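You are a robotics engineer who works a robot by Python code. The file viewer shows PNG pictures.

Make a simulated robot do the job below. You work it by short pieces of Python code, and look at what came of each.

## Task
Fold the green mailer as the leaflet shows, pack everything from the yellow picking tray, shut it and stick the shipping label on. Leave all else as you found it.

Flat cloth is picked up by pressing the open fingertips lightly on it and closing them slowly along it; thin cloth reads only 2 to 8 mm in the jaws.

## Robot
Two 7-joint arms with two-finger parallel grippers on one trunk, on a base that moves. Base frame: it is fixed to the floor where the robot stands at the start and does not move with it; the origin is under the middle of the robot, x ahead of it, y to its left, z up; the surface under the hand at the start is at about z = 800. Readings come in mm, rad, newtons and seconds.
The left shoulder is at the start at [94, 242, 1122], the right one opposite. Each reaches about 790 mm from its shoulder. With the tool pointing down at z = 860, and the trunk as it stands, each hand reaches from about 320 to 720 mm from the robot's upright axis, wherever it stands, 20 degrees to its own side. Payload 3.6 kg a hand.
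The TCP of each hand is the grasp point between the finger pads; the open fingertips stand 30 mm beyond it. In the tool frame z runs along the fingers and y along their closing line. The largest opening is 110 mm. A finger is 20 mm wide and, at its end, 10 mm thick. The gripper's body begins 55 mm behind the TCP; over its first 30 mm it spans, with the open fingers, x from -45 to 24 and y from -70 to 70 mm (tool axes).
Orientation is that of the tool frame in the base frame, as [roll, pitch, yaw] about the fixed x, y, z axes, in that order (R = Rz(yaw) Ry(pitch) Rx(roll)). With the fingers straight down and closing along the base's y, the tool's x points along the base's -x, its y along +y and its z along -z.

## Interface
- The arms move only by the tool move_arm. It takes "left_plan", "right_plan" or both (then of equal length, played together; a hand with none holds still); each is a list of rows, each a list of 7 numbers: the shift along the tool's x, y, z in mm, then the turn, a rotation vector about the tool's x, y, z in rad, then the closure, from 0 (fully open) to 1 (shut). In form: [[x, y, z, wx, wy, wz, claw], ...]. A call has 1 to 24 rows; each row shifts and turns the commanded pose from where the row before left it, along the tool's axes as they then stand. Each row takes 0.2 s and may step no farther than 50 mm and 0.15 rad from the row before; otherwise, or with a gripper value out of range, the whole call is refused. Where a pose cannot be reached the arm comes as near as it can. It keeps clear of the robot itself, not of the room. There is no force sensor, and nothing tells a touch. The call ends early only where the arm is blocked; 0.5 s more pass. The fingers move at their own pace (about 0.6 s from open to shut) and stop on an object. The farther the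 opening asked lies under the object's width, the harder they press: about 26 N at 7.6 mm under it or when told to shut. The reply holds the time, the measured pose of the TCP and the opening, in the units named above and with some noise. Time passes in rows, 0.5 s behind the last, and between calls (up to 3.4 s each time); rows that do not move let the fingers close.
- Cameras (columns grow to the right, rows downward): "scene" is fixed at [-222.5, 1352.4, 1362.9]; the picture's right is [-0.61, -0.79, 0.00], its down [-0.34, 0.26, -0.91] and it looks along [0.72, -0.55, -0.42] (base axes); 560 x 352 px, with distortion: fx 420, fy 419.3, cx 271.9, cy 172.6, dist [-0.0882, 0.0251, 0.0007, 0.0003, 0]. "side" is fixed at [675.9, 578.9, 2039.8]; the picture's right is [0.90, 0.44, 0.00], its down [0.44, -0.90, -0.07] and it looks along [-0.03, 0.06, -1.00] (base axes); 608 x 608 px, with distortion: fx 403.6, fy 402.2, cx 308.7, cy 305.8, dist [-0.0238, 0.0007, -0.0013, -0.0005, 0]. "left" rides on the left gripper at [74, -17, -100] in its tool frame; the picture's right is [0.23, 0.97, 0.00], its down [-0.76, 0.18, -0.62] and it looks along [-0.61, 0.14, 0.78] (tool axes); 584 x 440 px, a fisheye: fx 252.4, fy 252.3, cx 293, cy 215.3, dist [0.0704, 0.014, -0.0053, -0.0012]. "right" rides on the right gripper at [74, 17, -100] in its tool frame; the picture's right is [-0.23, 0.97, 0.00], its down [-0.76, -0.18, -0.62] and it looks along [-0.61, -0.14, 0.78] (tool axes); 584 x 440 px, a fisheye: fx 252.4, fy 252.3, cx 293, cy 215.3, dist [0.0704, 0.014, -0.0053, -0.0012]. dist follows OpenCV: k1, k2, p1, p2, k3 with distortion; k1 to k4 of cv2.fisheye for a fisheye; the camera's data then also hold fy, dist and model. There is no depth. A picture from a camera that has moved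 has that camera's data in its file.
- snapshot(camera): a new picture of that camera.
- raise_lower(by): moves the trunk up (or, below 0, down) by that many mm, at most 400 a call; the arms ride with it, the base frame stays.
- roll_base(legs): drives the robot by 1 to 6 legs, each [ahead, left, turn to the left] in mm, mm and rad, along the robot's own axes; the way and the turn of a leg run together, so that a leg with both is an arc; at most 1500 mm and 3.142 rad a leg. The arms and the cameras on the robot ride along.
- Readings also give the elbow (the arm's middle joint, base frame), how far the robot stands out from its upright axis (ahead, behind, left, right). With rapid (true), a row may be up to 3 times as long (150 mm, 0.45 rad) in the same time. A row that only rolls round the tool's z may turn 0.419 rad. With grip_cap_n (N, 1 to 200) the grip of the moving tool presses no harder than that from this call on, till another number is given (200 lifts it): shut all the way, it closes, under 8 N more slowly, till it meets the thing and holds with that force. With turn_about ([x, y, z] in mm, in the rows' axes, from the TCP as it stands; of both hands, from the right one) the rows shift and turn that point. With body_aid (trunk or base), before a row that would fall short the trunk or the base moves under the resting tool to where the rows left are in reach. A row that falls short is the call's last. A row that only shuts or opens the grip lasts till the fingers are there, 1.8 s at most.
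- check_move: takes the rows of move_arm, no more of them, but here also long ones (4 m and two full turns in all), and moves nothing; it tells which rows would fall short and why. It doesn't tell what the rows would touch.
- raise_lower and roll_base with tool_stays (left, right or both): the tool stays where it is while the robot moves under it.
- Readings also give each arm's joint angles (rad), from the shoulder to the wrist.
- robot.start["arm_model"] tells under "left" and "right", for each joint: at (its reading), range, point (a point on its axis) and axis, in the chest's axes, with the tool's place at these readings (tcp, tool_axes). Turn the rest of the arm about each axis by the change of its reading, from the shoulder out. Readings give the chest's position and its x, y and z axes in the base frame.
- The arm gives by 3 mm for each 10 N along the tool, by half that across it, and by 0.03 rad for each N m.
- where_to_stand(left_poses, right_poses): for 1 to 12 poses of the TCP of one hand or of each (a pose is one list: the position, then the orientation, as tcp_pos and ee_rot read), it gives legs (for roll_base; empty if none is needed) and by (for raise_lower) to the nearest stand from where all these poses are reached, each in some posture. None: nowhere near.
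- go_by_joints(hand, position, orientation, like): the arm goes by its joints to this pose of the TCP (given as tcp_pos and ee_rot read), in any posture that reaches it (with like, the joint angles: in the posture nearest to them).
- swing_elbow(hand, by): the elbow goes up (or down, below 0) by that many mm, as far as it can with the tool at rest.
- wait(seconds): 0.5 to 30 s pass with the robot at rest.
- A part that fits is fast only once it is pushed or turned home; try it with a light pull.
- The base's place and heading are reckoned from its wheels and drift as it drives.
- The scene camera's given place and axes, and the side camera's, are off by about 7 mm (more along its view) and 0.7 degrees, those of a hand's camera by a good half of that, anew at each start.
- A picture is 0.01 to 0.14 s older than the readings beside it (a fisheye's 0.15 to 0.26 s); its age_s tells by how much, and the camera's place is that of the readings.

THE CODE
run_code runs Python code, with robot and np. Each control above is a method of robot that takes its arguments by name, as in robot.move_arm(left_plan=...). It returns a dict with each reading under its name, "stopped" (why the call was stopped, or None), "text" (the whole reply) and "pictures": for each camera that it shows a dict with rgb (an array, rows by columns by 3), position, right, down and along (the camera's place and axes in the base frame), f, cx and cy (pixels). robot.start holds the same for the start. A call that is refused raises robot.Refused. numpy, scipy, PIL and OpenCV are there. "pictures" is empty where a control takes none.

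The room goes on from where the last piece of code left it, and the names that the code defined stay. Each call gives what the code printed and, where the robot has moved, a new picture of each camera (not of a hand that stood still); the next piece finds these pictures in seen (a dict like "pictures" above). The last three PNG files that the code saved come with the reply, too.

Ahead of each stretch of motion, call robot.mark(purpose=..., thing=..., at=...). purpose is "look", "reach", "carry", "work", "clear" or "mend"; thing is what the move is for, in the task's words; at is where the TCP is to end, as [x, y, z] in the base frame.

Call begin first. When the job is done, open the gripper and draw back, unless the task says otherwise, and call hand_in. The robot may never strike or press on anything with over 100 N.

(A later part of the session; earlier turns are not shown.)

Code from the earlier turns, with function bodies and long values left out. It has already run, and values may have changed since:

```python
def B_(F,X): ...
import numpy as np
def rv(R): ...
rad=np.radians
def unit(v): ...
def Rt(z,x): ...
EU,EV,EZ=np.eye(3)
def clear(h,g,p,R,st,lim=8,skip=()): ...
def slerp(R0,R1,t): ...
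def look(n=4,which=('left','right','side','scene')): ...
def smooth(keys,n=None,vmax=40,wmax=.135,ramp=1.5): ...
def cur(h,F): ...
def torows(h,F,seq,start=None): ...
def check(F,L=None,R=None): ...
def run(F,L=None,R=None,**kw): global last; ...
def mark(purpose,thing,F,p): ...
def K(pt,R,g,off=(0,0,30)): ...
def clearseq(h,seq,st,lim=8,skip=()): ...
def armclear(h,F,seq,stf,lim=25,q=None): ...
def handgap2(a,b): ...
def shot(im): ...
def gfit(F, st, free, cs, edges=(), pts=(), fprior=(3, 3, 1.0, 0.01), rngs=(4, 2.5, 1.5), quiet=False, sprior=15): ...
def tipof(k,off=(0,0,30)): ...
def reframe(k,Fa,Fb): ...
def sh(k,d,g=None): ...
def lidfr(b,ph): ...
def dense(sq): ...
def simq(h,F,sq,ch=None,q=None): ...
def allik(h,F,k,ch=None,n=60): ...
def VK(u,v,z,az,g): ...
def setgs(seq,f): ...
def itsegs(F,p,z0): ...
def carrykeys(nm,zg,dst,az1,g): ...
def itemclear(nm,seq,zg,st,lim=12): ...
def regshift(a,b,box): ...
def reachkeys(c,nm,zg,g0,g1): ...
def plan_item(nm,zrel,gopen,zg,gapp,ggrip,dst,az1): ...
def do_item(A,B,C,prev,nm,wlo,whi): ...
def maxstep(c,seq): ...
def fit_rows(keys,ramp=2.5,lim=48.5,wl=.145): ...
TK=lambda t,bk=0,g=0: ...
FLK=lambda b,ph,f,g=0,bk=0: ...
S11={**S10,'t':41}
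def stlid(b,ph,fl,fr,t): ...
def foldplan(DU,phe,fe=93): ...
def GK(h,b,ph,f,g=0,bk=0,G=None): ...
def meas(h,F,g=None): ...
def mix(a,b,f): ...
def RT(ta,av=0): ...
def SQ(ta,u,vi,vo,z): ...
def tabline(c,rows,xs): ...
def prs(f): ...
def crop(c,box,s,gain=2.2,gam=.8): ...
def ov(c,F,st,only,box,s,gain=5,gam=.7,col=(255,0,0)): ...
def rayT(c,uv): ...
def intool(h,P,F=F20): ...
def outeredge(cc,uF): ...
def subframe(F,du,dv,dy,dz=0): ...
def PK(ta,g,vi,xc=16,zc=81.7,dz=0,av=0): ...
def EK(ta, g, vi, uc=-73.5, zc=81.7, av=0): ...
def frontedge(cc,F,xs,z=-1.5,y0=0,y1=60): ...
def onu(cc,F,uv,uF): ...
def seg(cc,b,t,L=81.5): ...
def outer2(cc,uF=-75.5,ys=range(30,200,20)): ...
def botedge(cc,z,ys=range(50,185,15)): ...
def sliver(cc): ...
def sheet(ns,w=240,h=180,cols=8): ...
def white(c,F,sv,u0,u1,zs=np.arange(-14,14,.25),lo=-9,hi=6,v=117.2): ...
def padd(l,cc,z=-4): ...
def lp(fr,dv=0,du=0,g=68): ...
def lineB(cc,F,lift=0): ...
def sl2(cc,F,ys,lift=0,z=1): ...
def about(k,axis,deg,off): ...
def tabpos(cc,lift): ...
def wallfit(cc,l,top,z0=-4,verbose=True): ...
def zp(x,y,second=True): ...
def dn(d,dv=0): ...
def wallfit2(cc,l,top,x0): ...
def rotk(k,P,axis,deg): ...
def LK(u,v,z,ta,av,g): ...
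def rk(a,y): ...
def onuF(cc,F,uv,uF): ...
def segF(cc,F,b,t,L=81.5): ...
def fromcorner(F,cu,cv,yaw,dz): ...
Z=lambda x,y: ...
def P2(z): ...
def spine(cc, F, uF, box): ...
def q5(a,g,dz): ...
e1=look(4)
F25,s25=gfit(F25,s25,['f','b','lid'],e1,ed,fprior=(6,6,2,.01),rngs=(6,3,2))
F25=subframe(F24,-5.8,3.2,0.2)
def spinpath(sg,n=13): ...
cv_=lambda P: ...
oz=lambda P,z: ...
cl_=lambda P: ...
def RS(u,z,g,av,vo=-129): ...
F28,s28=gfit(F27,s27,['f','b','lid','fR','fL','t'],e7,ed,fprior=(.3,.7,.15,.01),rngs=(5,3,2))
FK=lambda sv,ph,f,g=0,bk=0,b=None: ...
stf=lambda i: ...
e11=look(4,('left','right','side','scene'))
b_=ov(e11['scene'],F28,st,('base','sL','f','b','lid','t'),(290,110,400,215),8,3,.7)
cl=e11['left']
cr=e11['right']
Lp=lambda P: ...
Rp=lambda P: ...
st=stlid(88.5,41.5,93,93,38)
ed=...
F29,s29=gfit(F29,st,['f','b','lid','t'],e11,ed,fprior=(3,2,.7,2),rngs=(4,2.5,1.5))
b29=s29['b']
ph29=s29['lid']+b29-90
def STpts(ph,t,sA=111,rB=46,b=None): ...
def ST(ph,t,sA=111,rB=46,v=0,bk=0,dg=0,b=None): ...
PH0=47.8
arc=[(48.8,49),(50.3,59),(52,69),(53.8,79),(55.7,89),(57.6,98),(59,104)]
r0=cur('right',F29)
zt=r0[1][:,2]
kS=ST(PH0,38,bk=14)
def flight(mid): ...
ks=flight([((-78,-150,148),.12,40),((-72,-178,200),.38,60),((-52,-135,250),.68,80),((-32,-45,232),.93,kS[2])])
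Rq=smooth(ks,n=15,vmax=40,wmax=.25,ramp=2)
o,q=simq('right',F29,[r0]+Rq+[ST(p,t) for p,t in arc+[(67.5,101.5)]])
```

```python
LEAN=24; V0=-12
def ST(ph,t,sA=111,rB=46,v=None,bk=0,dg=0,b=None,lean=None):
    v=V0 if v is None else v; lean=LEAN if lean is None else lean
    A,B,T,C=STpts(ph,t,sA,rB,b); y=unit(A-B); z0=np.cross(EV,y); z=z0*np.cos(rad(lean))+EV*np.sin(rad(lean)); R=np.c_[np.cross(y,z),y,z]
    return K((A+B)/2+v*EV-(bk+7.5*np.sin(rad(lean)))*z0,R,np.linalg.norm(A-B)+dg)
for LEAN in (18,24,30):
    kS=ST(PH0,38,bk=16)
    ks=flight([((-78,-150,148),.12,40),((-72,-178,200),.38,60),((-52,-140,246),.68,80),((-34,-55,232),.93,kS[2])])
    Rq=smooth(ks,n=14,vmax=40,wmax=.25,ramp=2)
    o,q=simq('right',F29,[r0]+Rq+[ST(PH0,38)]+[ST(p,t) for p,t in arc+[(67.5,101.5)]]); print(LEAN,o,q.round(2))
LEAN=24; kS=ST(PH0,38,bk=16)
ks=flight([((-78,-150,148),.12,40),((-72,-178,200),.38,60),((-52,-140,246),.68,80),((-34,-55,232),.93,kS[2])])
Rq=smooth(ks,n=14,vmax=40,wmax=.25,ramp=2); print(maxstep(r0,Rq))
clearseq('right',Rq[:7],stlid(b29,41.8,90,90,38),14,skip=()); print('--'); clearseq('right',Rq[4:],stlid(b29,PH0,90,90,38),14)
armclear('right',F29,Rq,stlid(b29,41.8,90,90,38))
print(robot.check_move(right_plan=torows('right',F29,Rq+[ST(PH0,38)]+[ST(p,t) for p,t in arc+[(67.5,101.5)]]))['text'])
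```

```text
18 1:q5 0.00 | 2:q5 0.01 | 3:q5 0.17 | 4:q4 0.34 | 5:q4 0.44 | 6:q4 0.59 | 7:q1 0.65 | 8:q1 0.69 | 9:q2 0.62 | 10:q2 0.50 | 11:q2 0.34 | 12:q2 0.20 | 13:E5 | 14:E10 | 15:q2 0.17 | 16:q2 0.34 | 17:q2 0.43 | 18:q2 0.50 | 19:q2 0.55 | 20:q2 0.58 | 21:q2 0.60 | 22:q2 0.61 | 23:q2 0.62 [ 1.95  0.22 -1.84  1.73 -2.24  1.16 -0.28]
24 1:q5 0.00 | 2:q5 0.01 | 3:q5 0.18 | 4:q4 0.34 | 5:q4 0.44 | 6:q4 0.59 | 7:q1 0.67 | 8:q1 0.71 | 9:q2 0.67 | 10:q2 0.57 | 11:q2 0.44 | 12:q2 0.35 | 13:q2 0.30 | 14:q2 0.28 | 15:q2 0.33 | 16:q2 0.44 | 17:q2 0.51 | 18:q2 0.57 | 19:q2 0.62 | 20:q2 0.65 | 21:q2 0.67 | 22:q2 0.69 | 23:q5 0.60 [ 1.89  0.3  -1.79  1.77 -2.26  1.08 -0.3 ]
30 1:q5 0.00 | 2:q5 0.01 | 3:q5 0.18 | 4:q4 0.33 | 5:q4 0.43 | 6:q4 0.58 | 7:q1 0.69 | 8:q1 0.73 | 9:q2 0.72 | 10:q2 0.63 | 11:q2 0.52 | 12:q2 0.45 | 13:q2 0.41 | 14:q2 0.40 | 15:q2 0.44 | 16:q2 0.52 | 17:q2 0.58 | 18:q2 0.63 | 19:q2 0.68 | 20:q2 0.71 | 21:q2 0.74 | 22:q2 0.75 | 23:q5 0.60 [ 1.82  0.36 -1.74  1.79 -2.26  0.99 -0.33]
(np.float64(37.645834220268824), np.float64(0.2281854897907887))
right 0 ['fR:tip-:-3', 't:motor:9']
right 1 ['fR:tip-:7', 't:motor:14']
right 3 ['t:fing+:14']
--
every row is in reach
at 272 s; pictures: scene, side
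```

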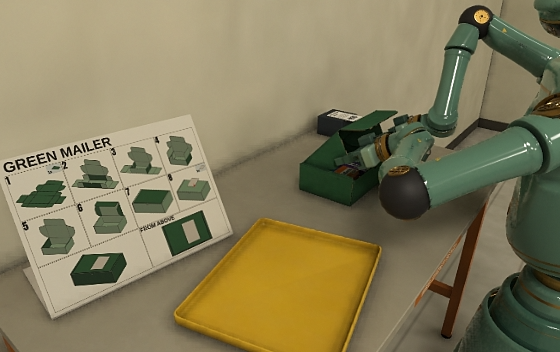

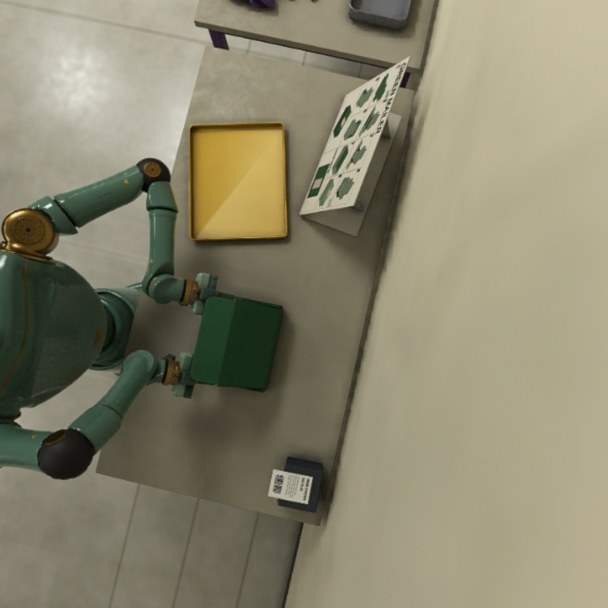

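```python
LEAN=26; kS=ST(PH0,38,bk=15)
ks=flight([((-79,-152,148),.12,40),((-72,-178,200),.38,60),((-52,-140,246),.68,80),((-34,-55,232),.93,kS[2])])
Rq=[(r0[0],r0[1],20)]+smooth(ks,n=14,vmax=40,wmax=.25,ramp=2)
gs=[20,24,28,36,44,52,60,68,76,83]+[kS[2]]*5
Rq=[(k[0],k[1],g) for k,g in zip(Rq,gs)]
phs=[41,41,41,41,41,41.6,43,44.6,46.2,47]+[47]*5
Lq=[reframe(FK(1,p,93),F28,F29) for p in phs]
stf=lambda i: stlid(b29,phs[i]+.8,90,90,38)
clearseq('right',Rq,stf,10); clearseq('left',Lq[-1:],stf(14),8,skip=('fL',))
gaps=[min(handgap2(a,b_).values()) for a,b_ in zip(Lq,Rq)]; print(gaps, maxstep(r0,Rq))
txt=robot.check_move(left_plan=torows('left',F29,Lq),right_plan=torows('right',F29,Rq))['text']; print(txt)
if 'every row' in txt and min(gaps)>30:
    mark('reach','lid and tuck',F29,Rq[-1][0])
    run(F29,Lq,Rq,rapid=True)
    e12=look(4)
    st=stlid(b29,PH0,93,88,38)
    shot(ov(e12['right'],F29,st,None,(60,0,520,330),3.6,2.5,.7))
    shot(ov(e12['left'],F29,st,None,(0,0,420,300),4,3.5,.7))
    shot(np.hstack([ov(e12['side'],F29,st,None,(175,275,305,405),7,2.,.7),ov(e12['scene'],F29,st,('base','sL','f','b','lid','t'),(285,80,415,210),7,2.2,.7)]))
```

```text
right 0 ['fR:fing-:4', 't:motor:8']
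right 1 ['fR:tip-:7', 't:motor:9']
left 0 ['t:motor:8', 'aL:tip+:6', 'iL:tip+:6']
[72, 72, 74, 97, 116, 119, 134, 162, 198, 195, 174, 140, 111, 84, 75] (np.float64(37.71782284596524), np.float64(0.23101395962907698))
every row is in reach
left tip [-29.3 111.6 100.4] err [-0.4  0.1  2.3] [-0.1 -0.8  0.3] gap 2.3 q [ 1.23  0.86 -1.48  2.25  0.39 -1.67  2.09] elb [-314.  384.  202.]
right tip [-37.8 -10.  188.2] err [-3.9  2.1 -1.3] [-0.1  0.2  0.2] gap 90.3 q [ 1.98 -0.08 -1.93  0.62 -1.15  1.88 -1.44] elb [-201. -263.  373.]
t 275.3 chest [32.5, 273.7, 1126.8]
at 275 s; pictures: scene, right, left, side, p367.png, p368.png, p369.png
```

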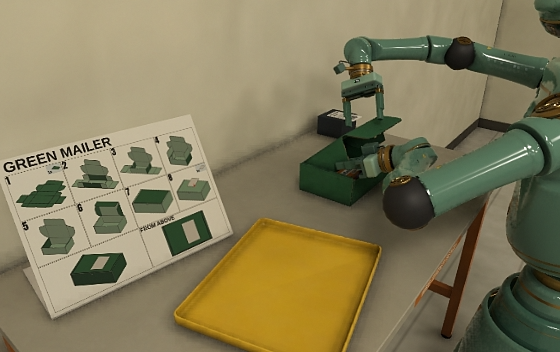

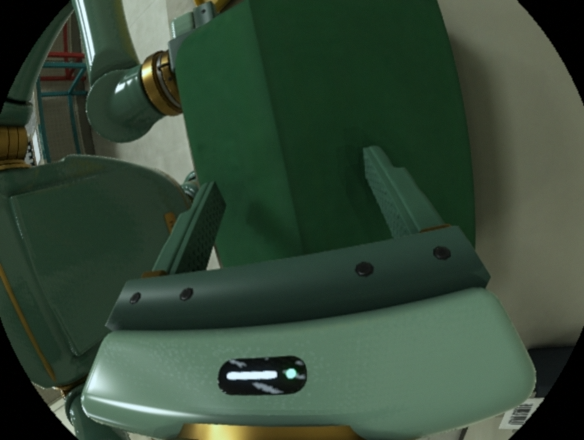

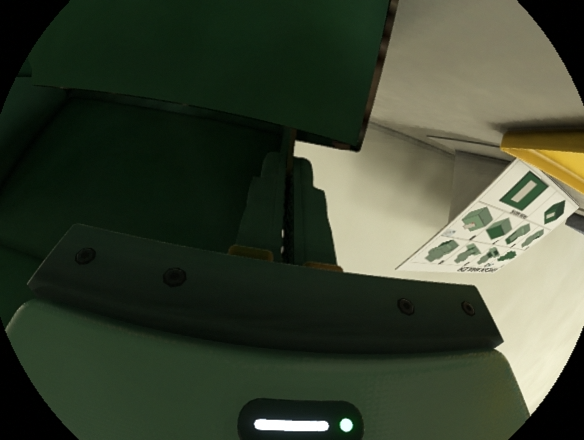

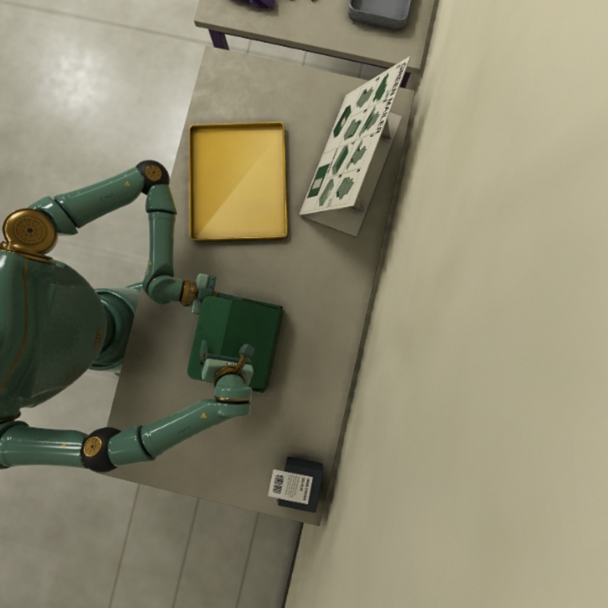

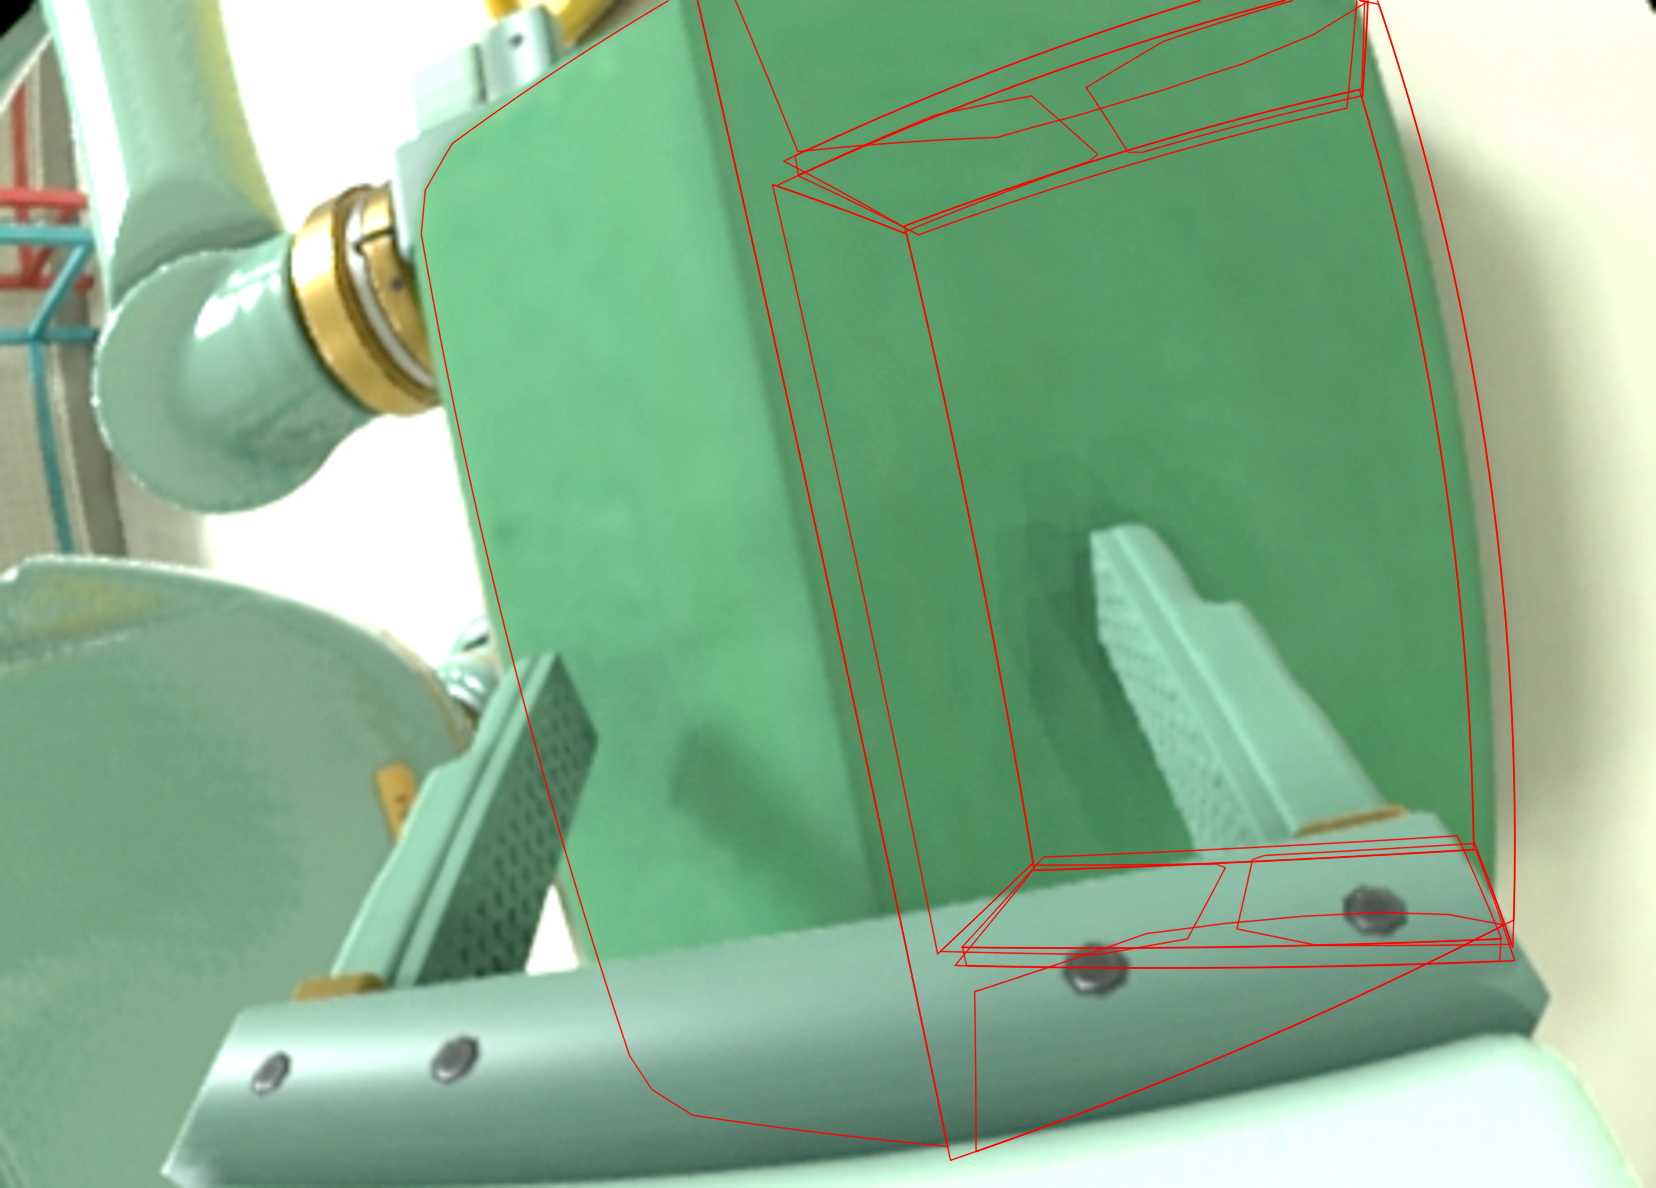

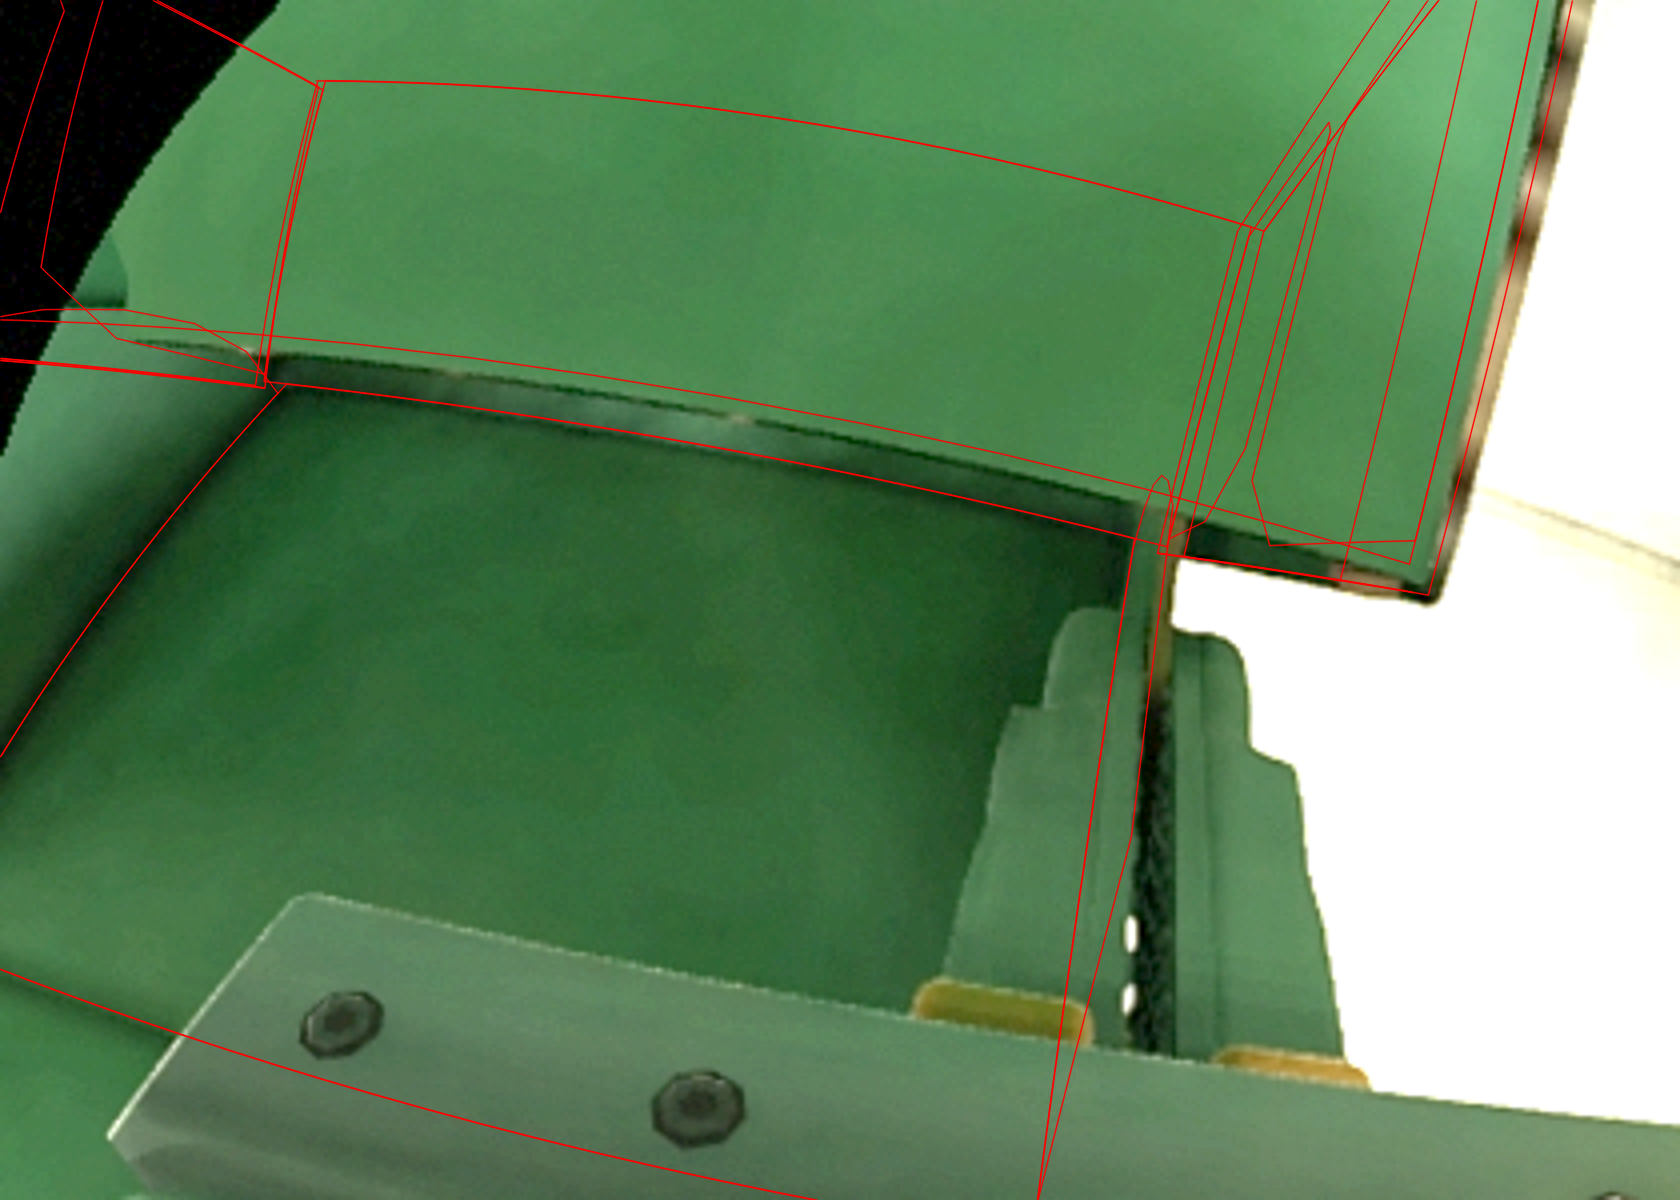

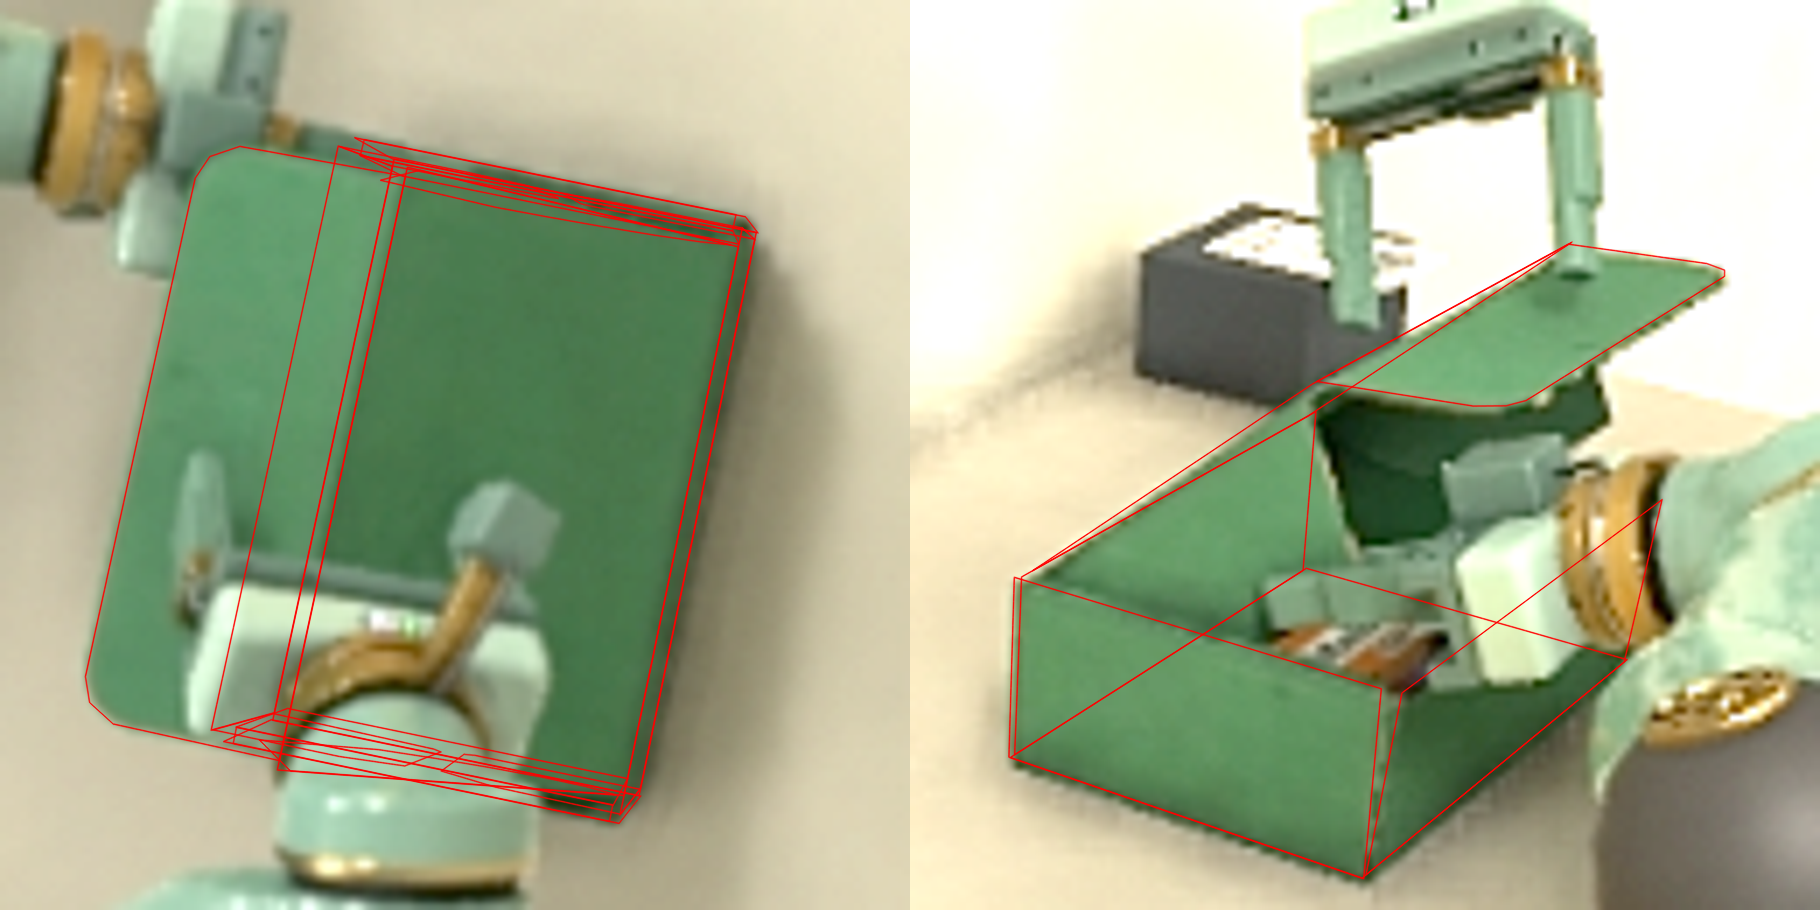

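```python
l0=cur('left',F29); zl=l0[1][:,2]
lw=K([-92,190,150],Rt([.38,-.48,-.79],[-.45,.6,-.6]),24)
la=sh(l0,-zl*42+[0,3,0],24); la=(la[0],la[1],24)
lb=K([-82,140,128],slerp(l0[1],lw[1],.25),24)
Lw=fit_rows([(l0[0],l0[1],24),la,lb,lw],ramp=2); print(len(Lw))
DU=np.array([1.,-1.5,.5])
r0=cur('right',F29)
Rq=[sh(ST(PH0,38,bk=7),DU*.5),sh(ST(PH0,38,bk=0),DU)]
Lq=[l0,l0,(l0[0],l0[1],20)]+Lw
clearseq('left',Lq[3:],stlid(b29,PH0,88,88,38),8)
print(simq('left',F29,[l0]+Lw))
print([min(handgap2(a,Rq[-1]).values()) for a in Lq])
for p,t in arc+[(67.5,101.5)]: print(clear('left',24,lw[0],lw[1],stlid(b29,p,88,88,t),25),min(handgap2(lw,ST(p,t)).values()),end='; ')
check(F29,Lq,Rq)
```

```text
11
left 0 ['fL:tip+:6']
('1:q4 0.22 | 2:q4 0.11 | 3:q4 0.05 | 4:q4 0.04 | 5:q4 0.06 | 6:q4 0.11 | 7:q4 0.18 | 8:q4 0.26 | 9:q4 0.35 | 10:q4 0.42 | 11:q4 0.44', array([ 1.46,  1.33, -1.19,  2.07,  1.99, -1.19,  0.09]))
[65, 65, 65, 66, 74, 92, 112, 127, 143, 158, 168, 175, 180, 182]
[] 177; [] 175; [] 174; [] 174; [] 174; [] 167; [] 164; [] 155; left 14 rows, max step 28.9 0.135
right 14 rows, max step 7.6 0.0
every row is in reach
at 275 s; pictures: scene, side
```

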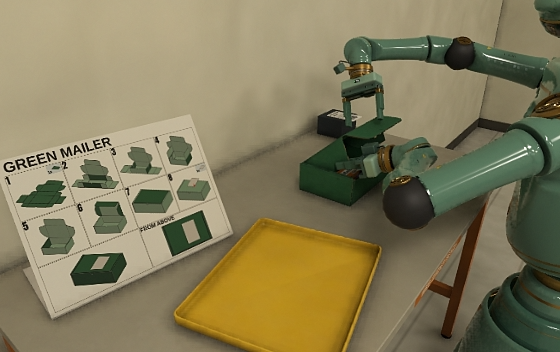

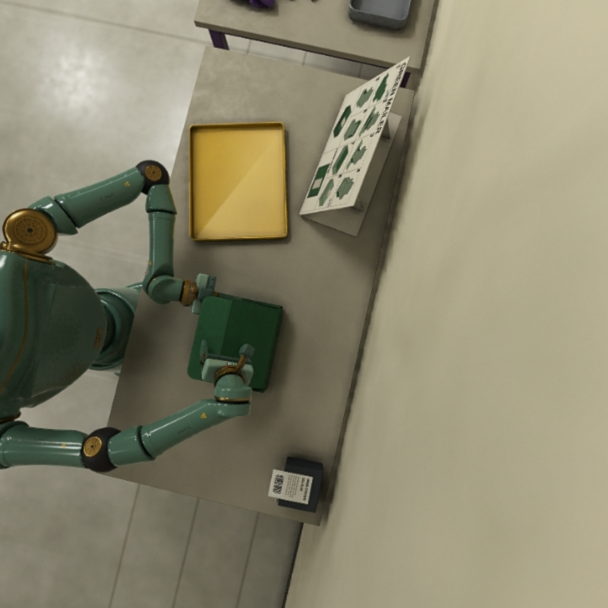

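```python
Lq=[l0,l0,l0,(l0[0],l0[1],20)]+Lw
mark('clear','left lid flap',F29,lw[0])
run(F29,Lq,Rq)
e13=look(4)
st=stlid(b29,PH0,88,88,38)
shot(ov(e13['right'],F29,st,('lid','t'),(60,0,520,330),3.6,2.5,.7))
shot(ov(e13['left'],F29,st,None,(0,0,460,330),3.8,3,.7))
shot(np.hstack([ov(e13['side'],F29,st,None,(175,275,305,405),7,2.,.7),ov(e13['scene'],F29,st,('base','sL','f','b','lid','t'),(285,80,415,210),7,2.2,.7)]))
```

```text
left tip [-91.7 189.3 151.4] err [ 0.3 -0.4  1.3] [-0.5 -0.  -0.4] gap 24.6 q [ 1.69  1.35 -1.45  2.07  2.01 -1.12  0.05] elb [-412.  461.  316.]
right tip [-40.4 -14.  175.7] err [-1.6 -0.4 -0.5] [-0.2 -0.1  0.3] gap 90.3 q [ 1.97 -0.04 -1.92  0.7  -1.14  1.82 -1.39] elb [-200. -276.  369.]
t 278.9 chest [32.9, 273.6, 1126.6]
at 279 s; pictures: scene, right, left, side, p370.png, p371.png, p372.png
```

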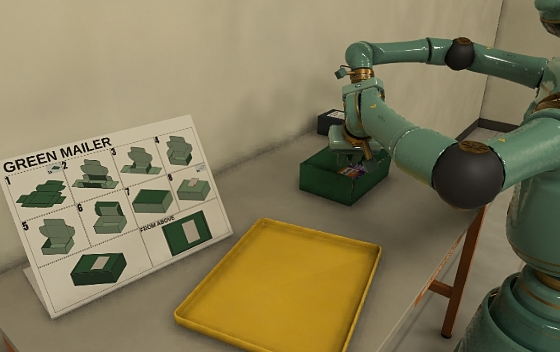

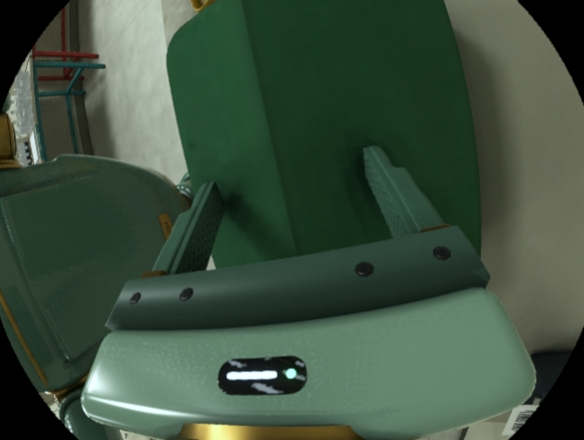

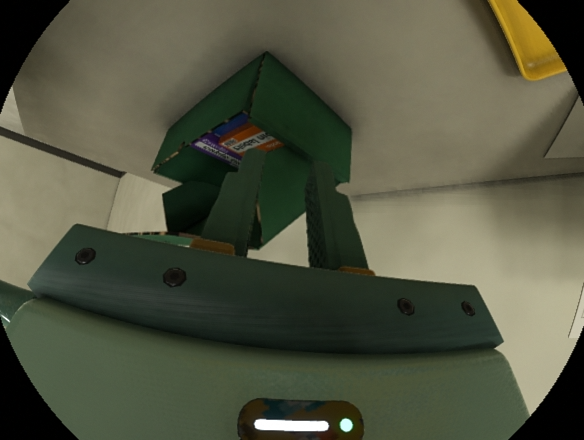

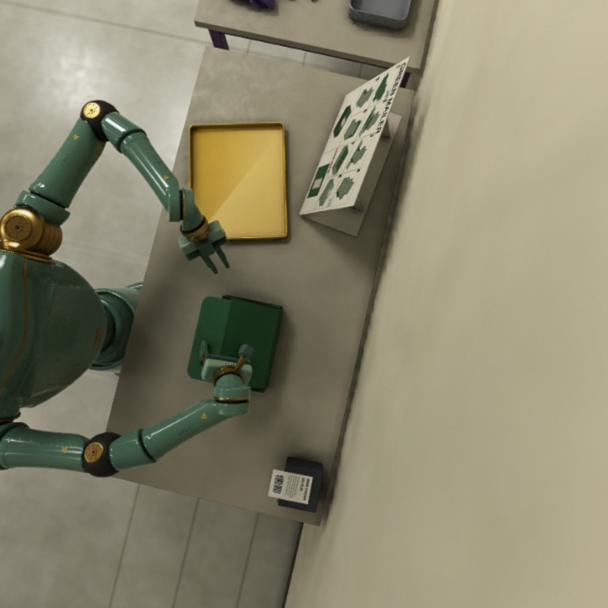

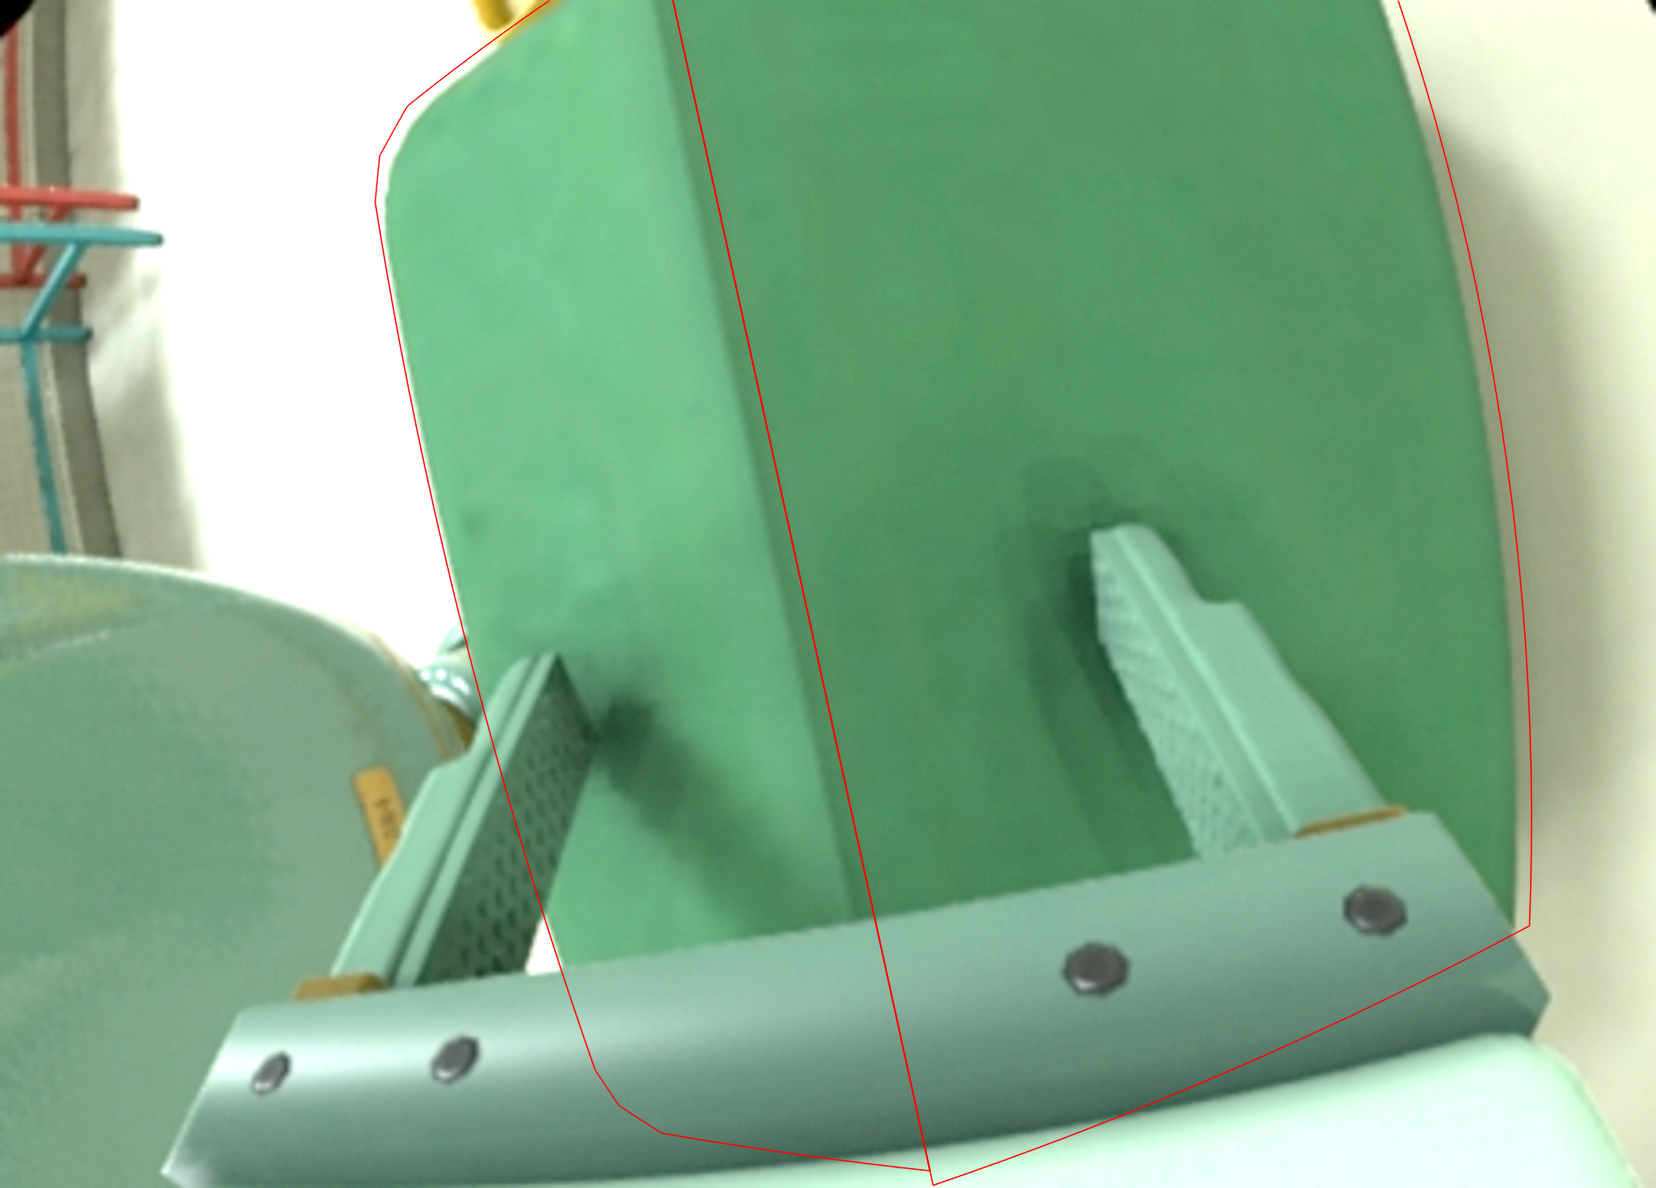

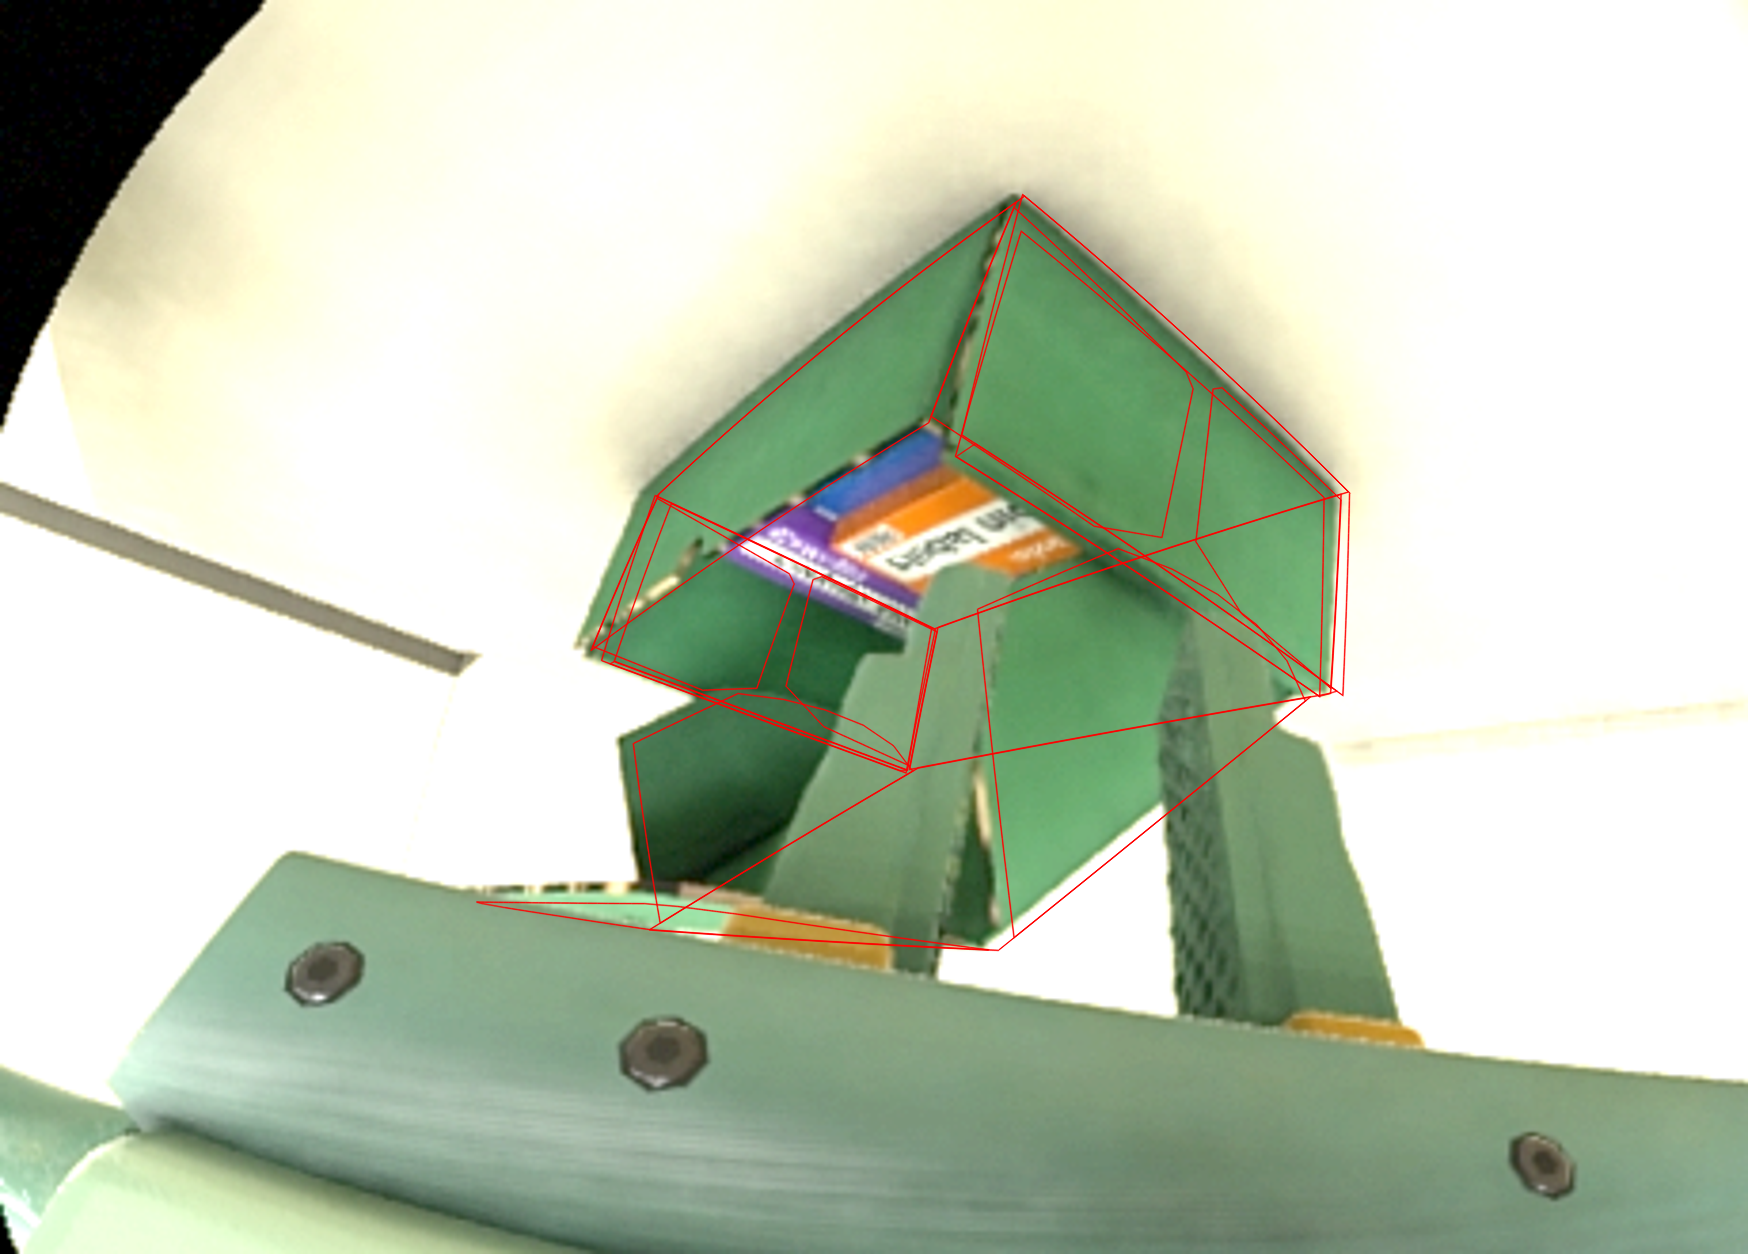

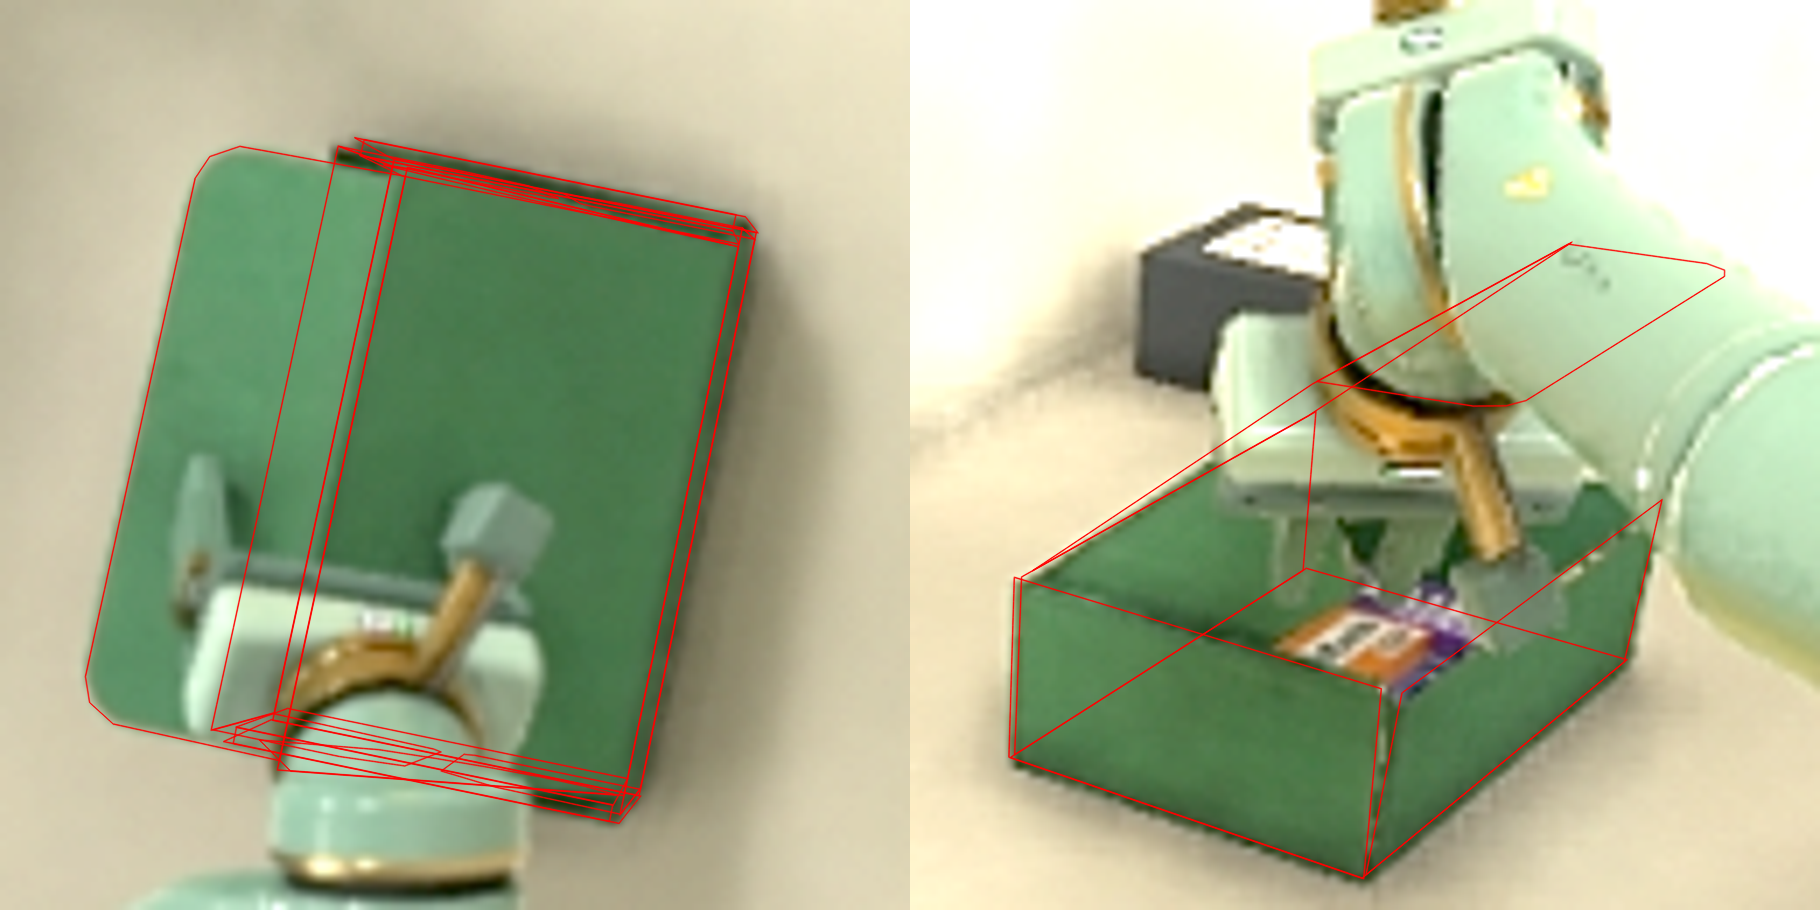

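```python
st=stlid(b29,48.3,88,88,39)
ed=[('right','lid',(159.5,-20),(159.5,80),1),('right','t',(75.5,0),(75.5,85),1),('right','lid',(0,-100),(0,100),1),('right','t',(20,110),(60,109),1),
('left','f',(0,-115),(0,115),1),('left','sL',(0,-80),(0,80),1),('left','sL',(0,82),(81,82),1),('left','f',(80.2,-115),(80.2,-20),1),('left','sR',(81.5,-78),(81.5,-30),1),('left','fR',(71.3,73),(71.3,128),1),('left','lid',(90,114),(159,114),1),('left','sR',(0,-82),(81,-82),1),
('side','lid',(159.5,0),(159.5,110),1),('side','t',(75.5,-90),(75.5,90),1),('scene','sL',(0,-80),(0,80),1),('scene','sL',(0,82),(81,82),1),('scene','f',(0,-100),(0,122),1)]
F30,s30=gfit(subframe(F29,-2,-1,0,-2),st,['f','b','lid','t'],e13,ed,fprior=(3,2,.7,2),rngs=(4,2.5,1.5))
b30=s30['b']; ph30=s30['lid']+b30-90; print(ph30,B_(F29,F30['o']),F30['ang']-F29['ang'],lidfr(b30,ph30)[0])
shot(ov(e13['right'],F30,s30,('lid','t'),(60,0,520,330),3.6,2.5,.7))
shot(ov(e13['left'],F30,s30,None,(130,30,380,270),6,3,.7))
m=meas('right',F30,90.3); print(clear('right',90.3,m[0],m[1],s30,15))
```

```text
{'f': 83.4, 'b': 90.5, 'lid': 46.0, 't': 39.7} dF [-0.22 -4.16 -0.53 -1.43] n [12, 22, 24, 23, 11, 13, 7, 6, 10, 2, 24, 23, 11, 24] med 0.37 ptres []
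46.57016905866254 [-2.22 -5.16 -3.43] -0.5311818800597905 [80.55  0.   79.2 ]
['lid:tip+:2', 't:tip-:1']
at 279 s; pictures: p373.png, p374.png
```

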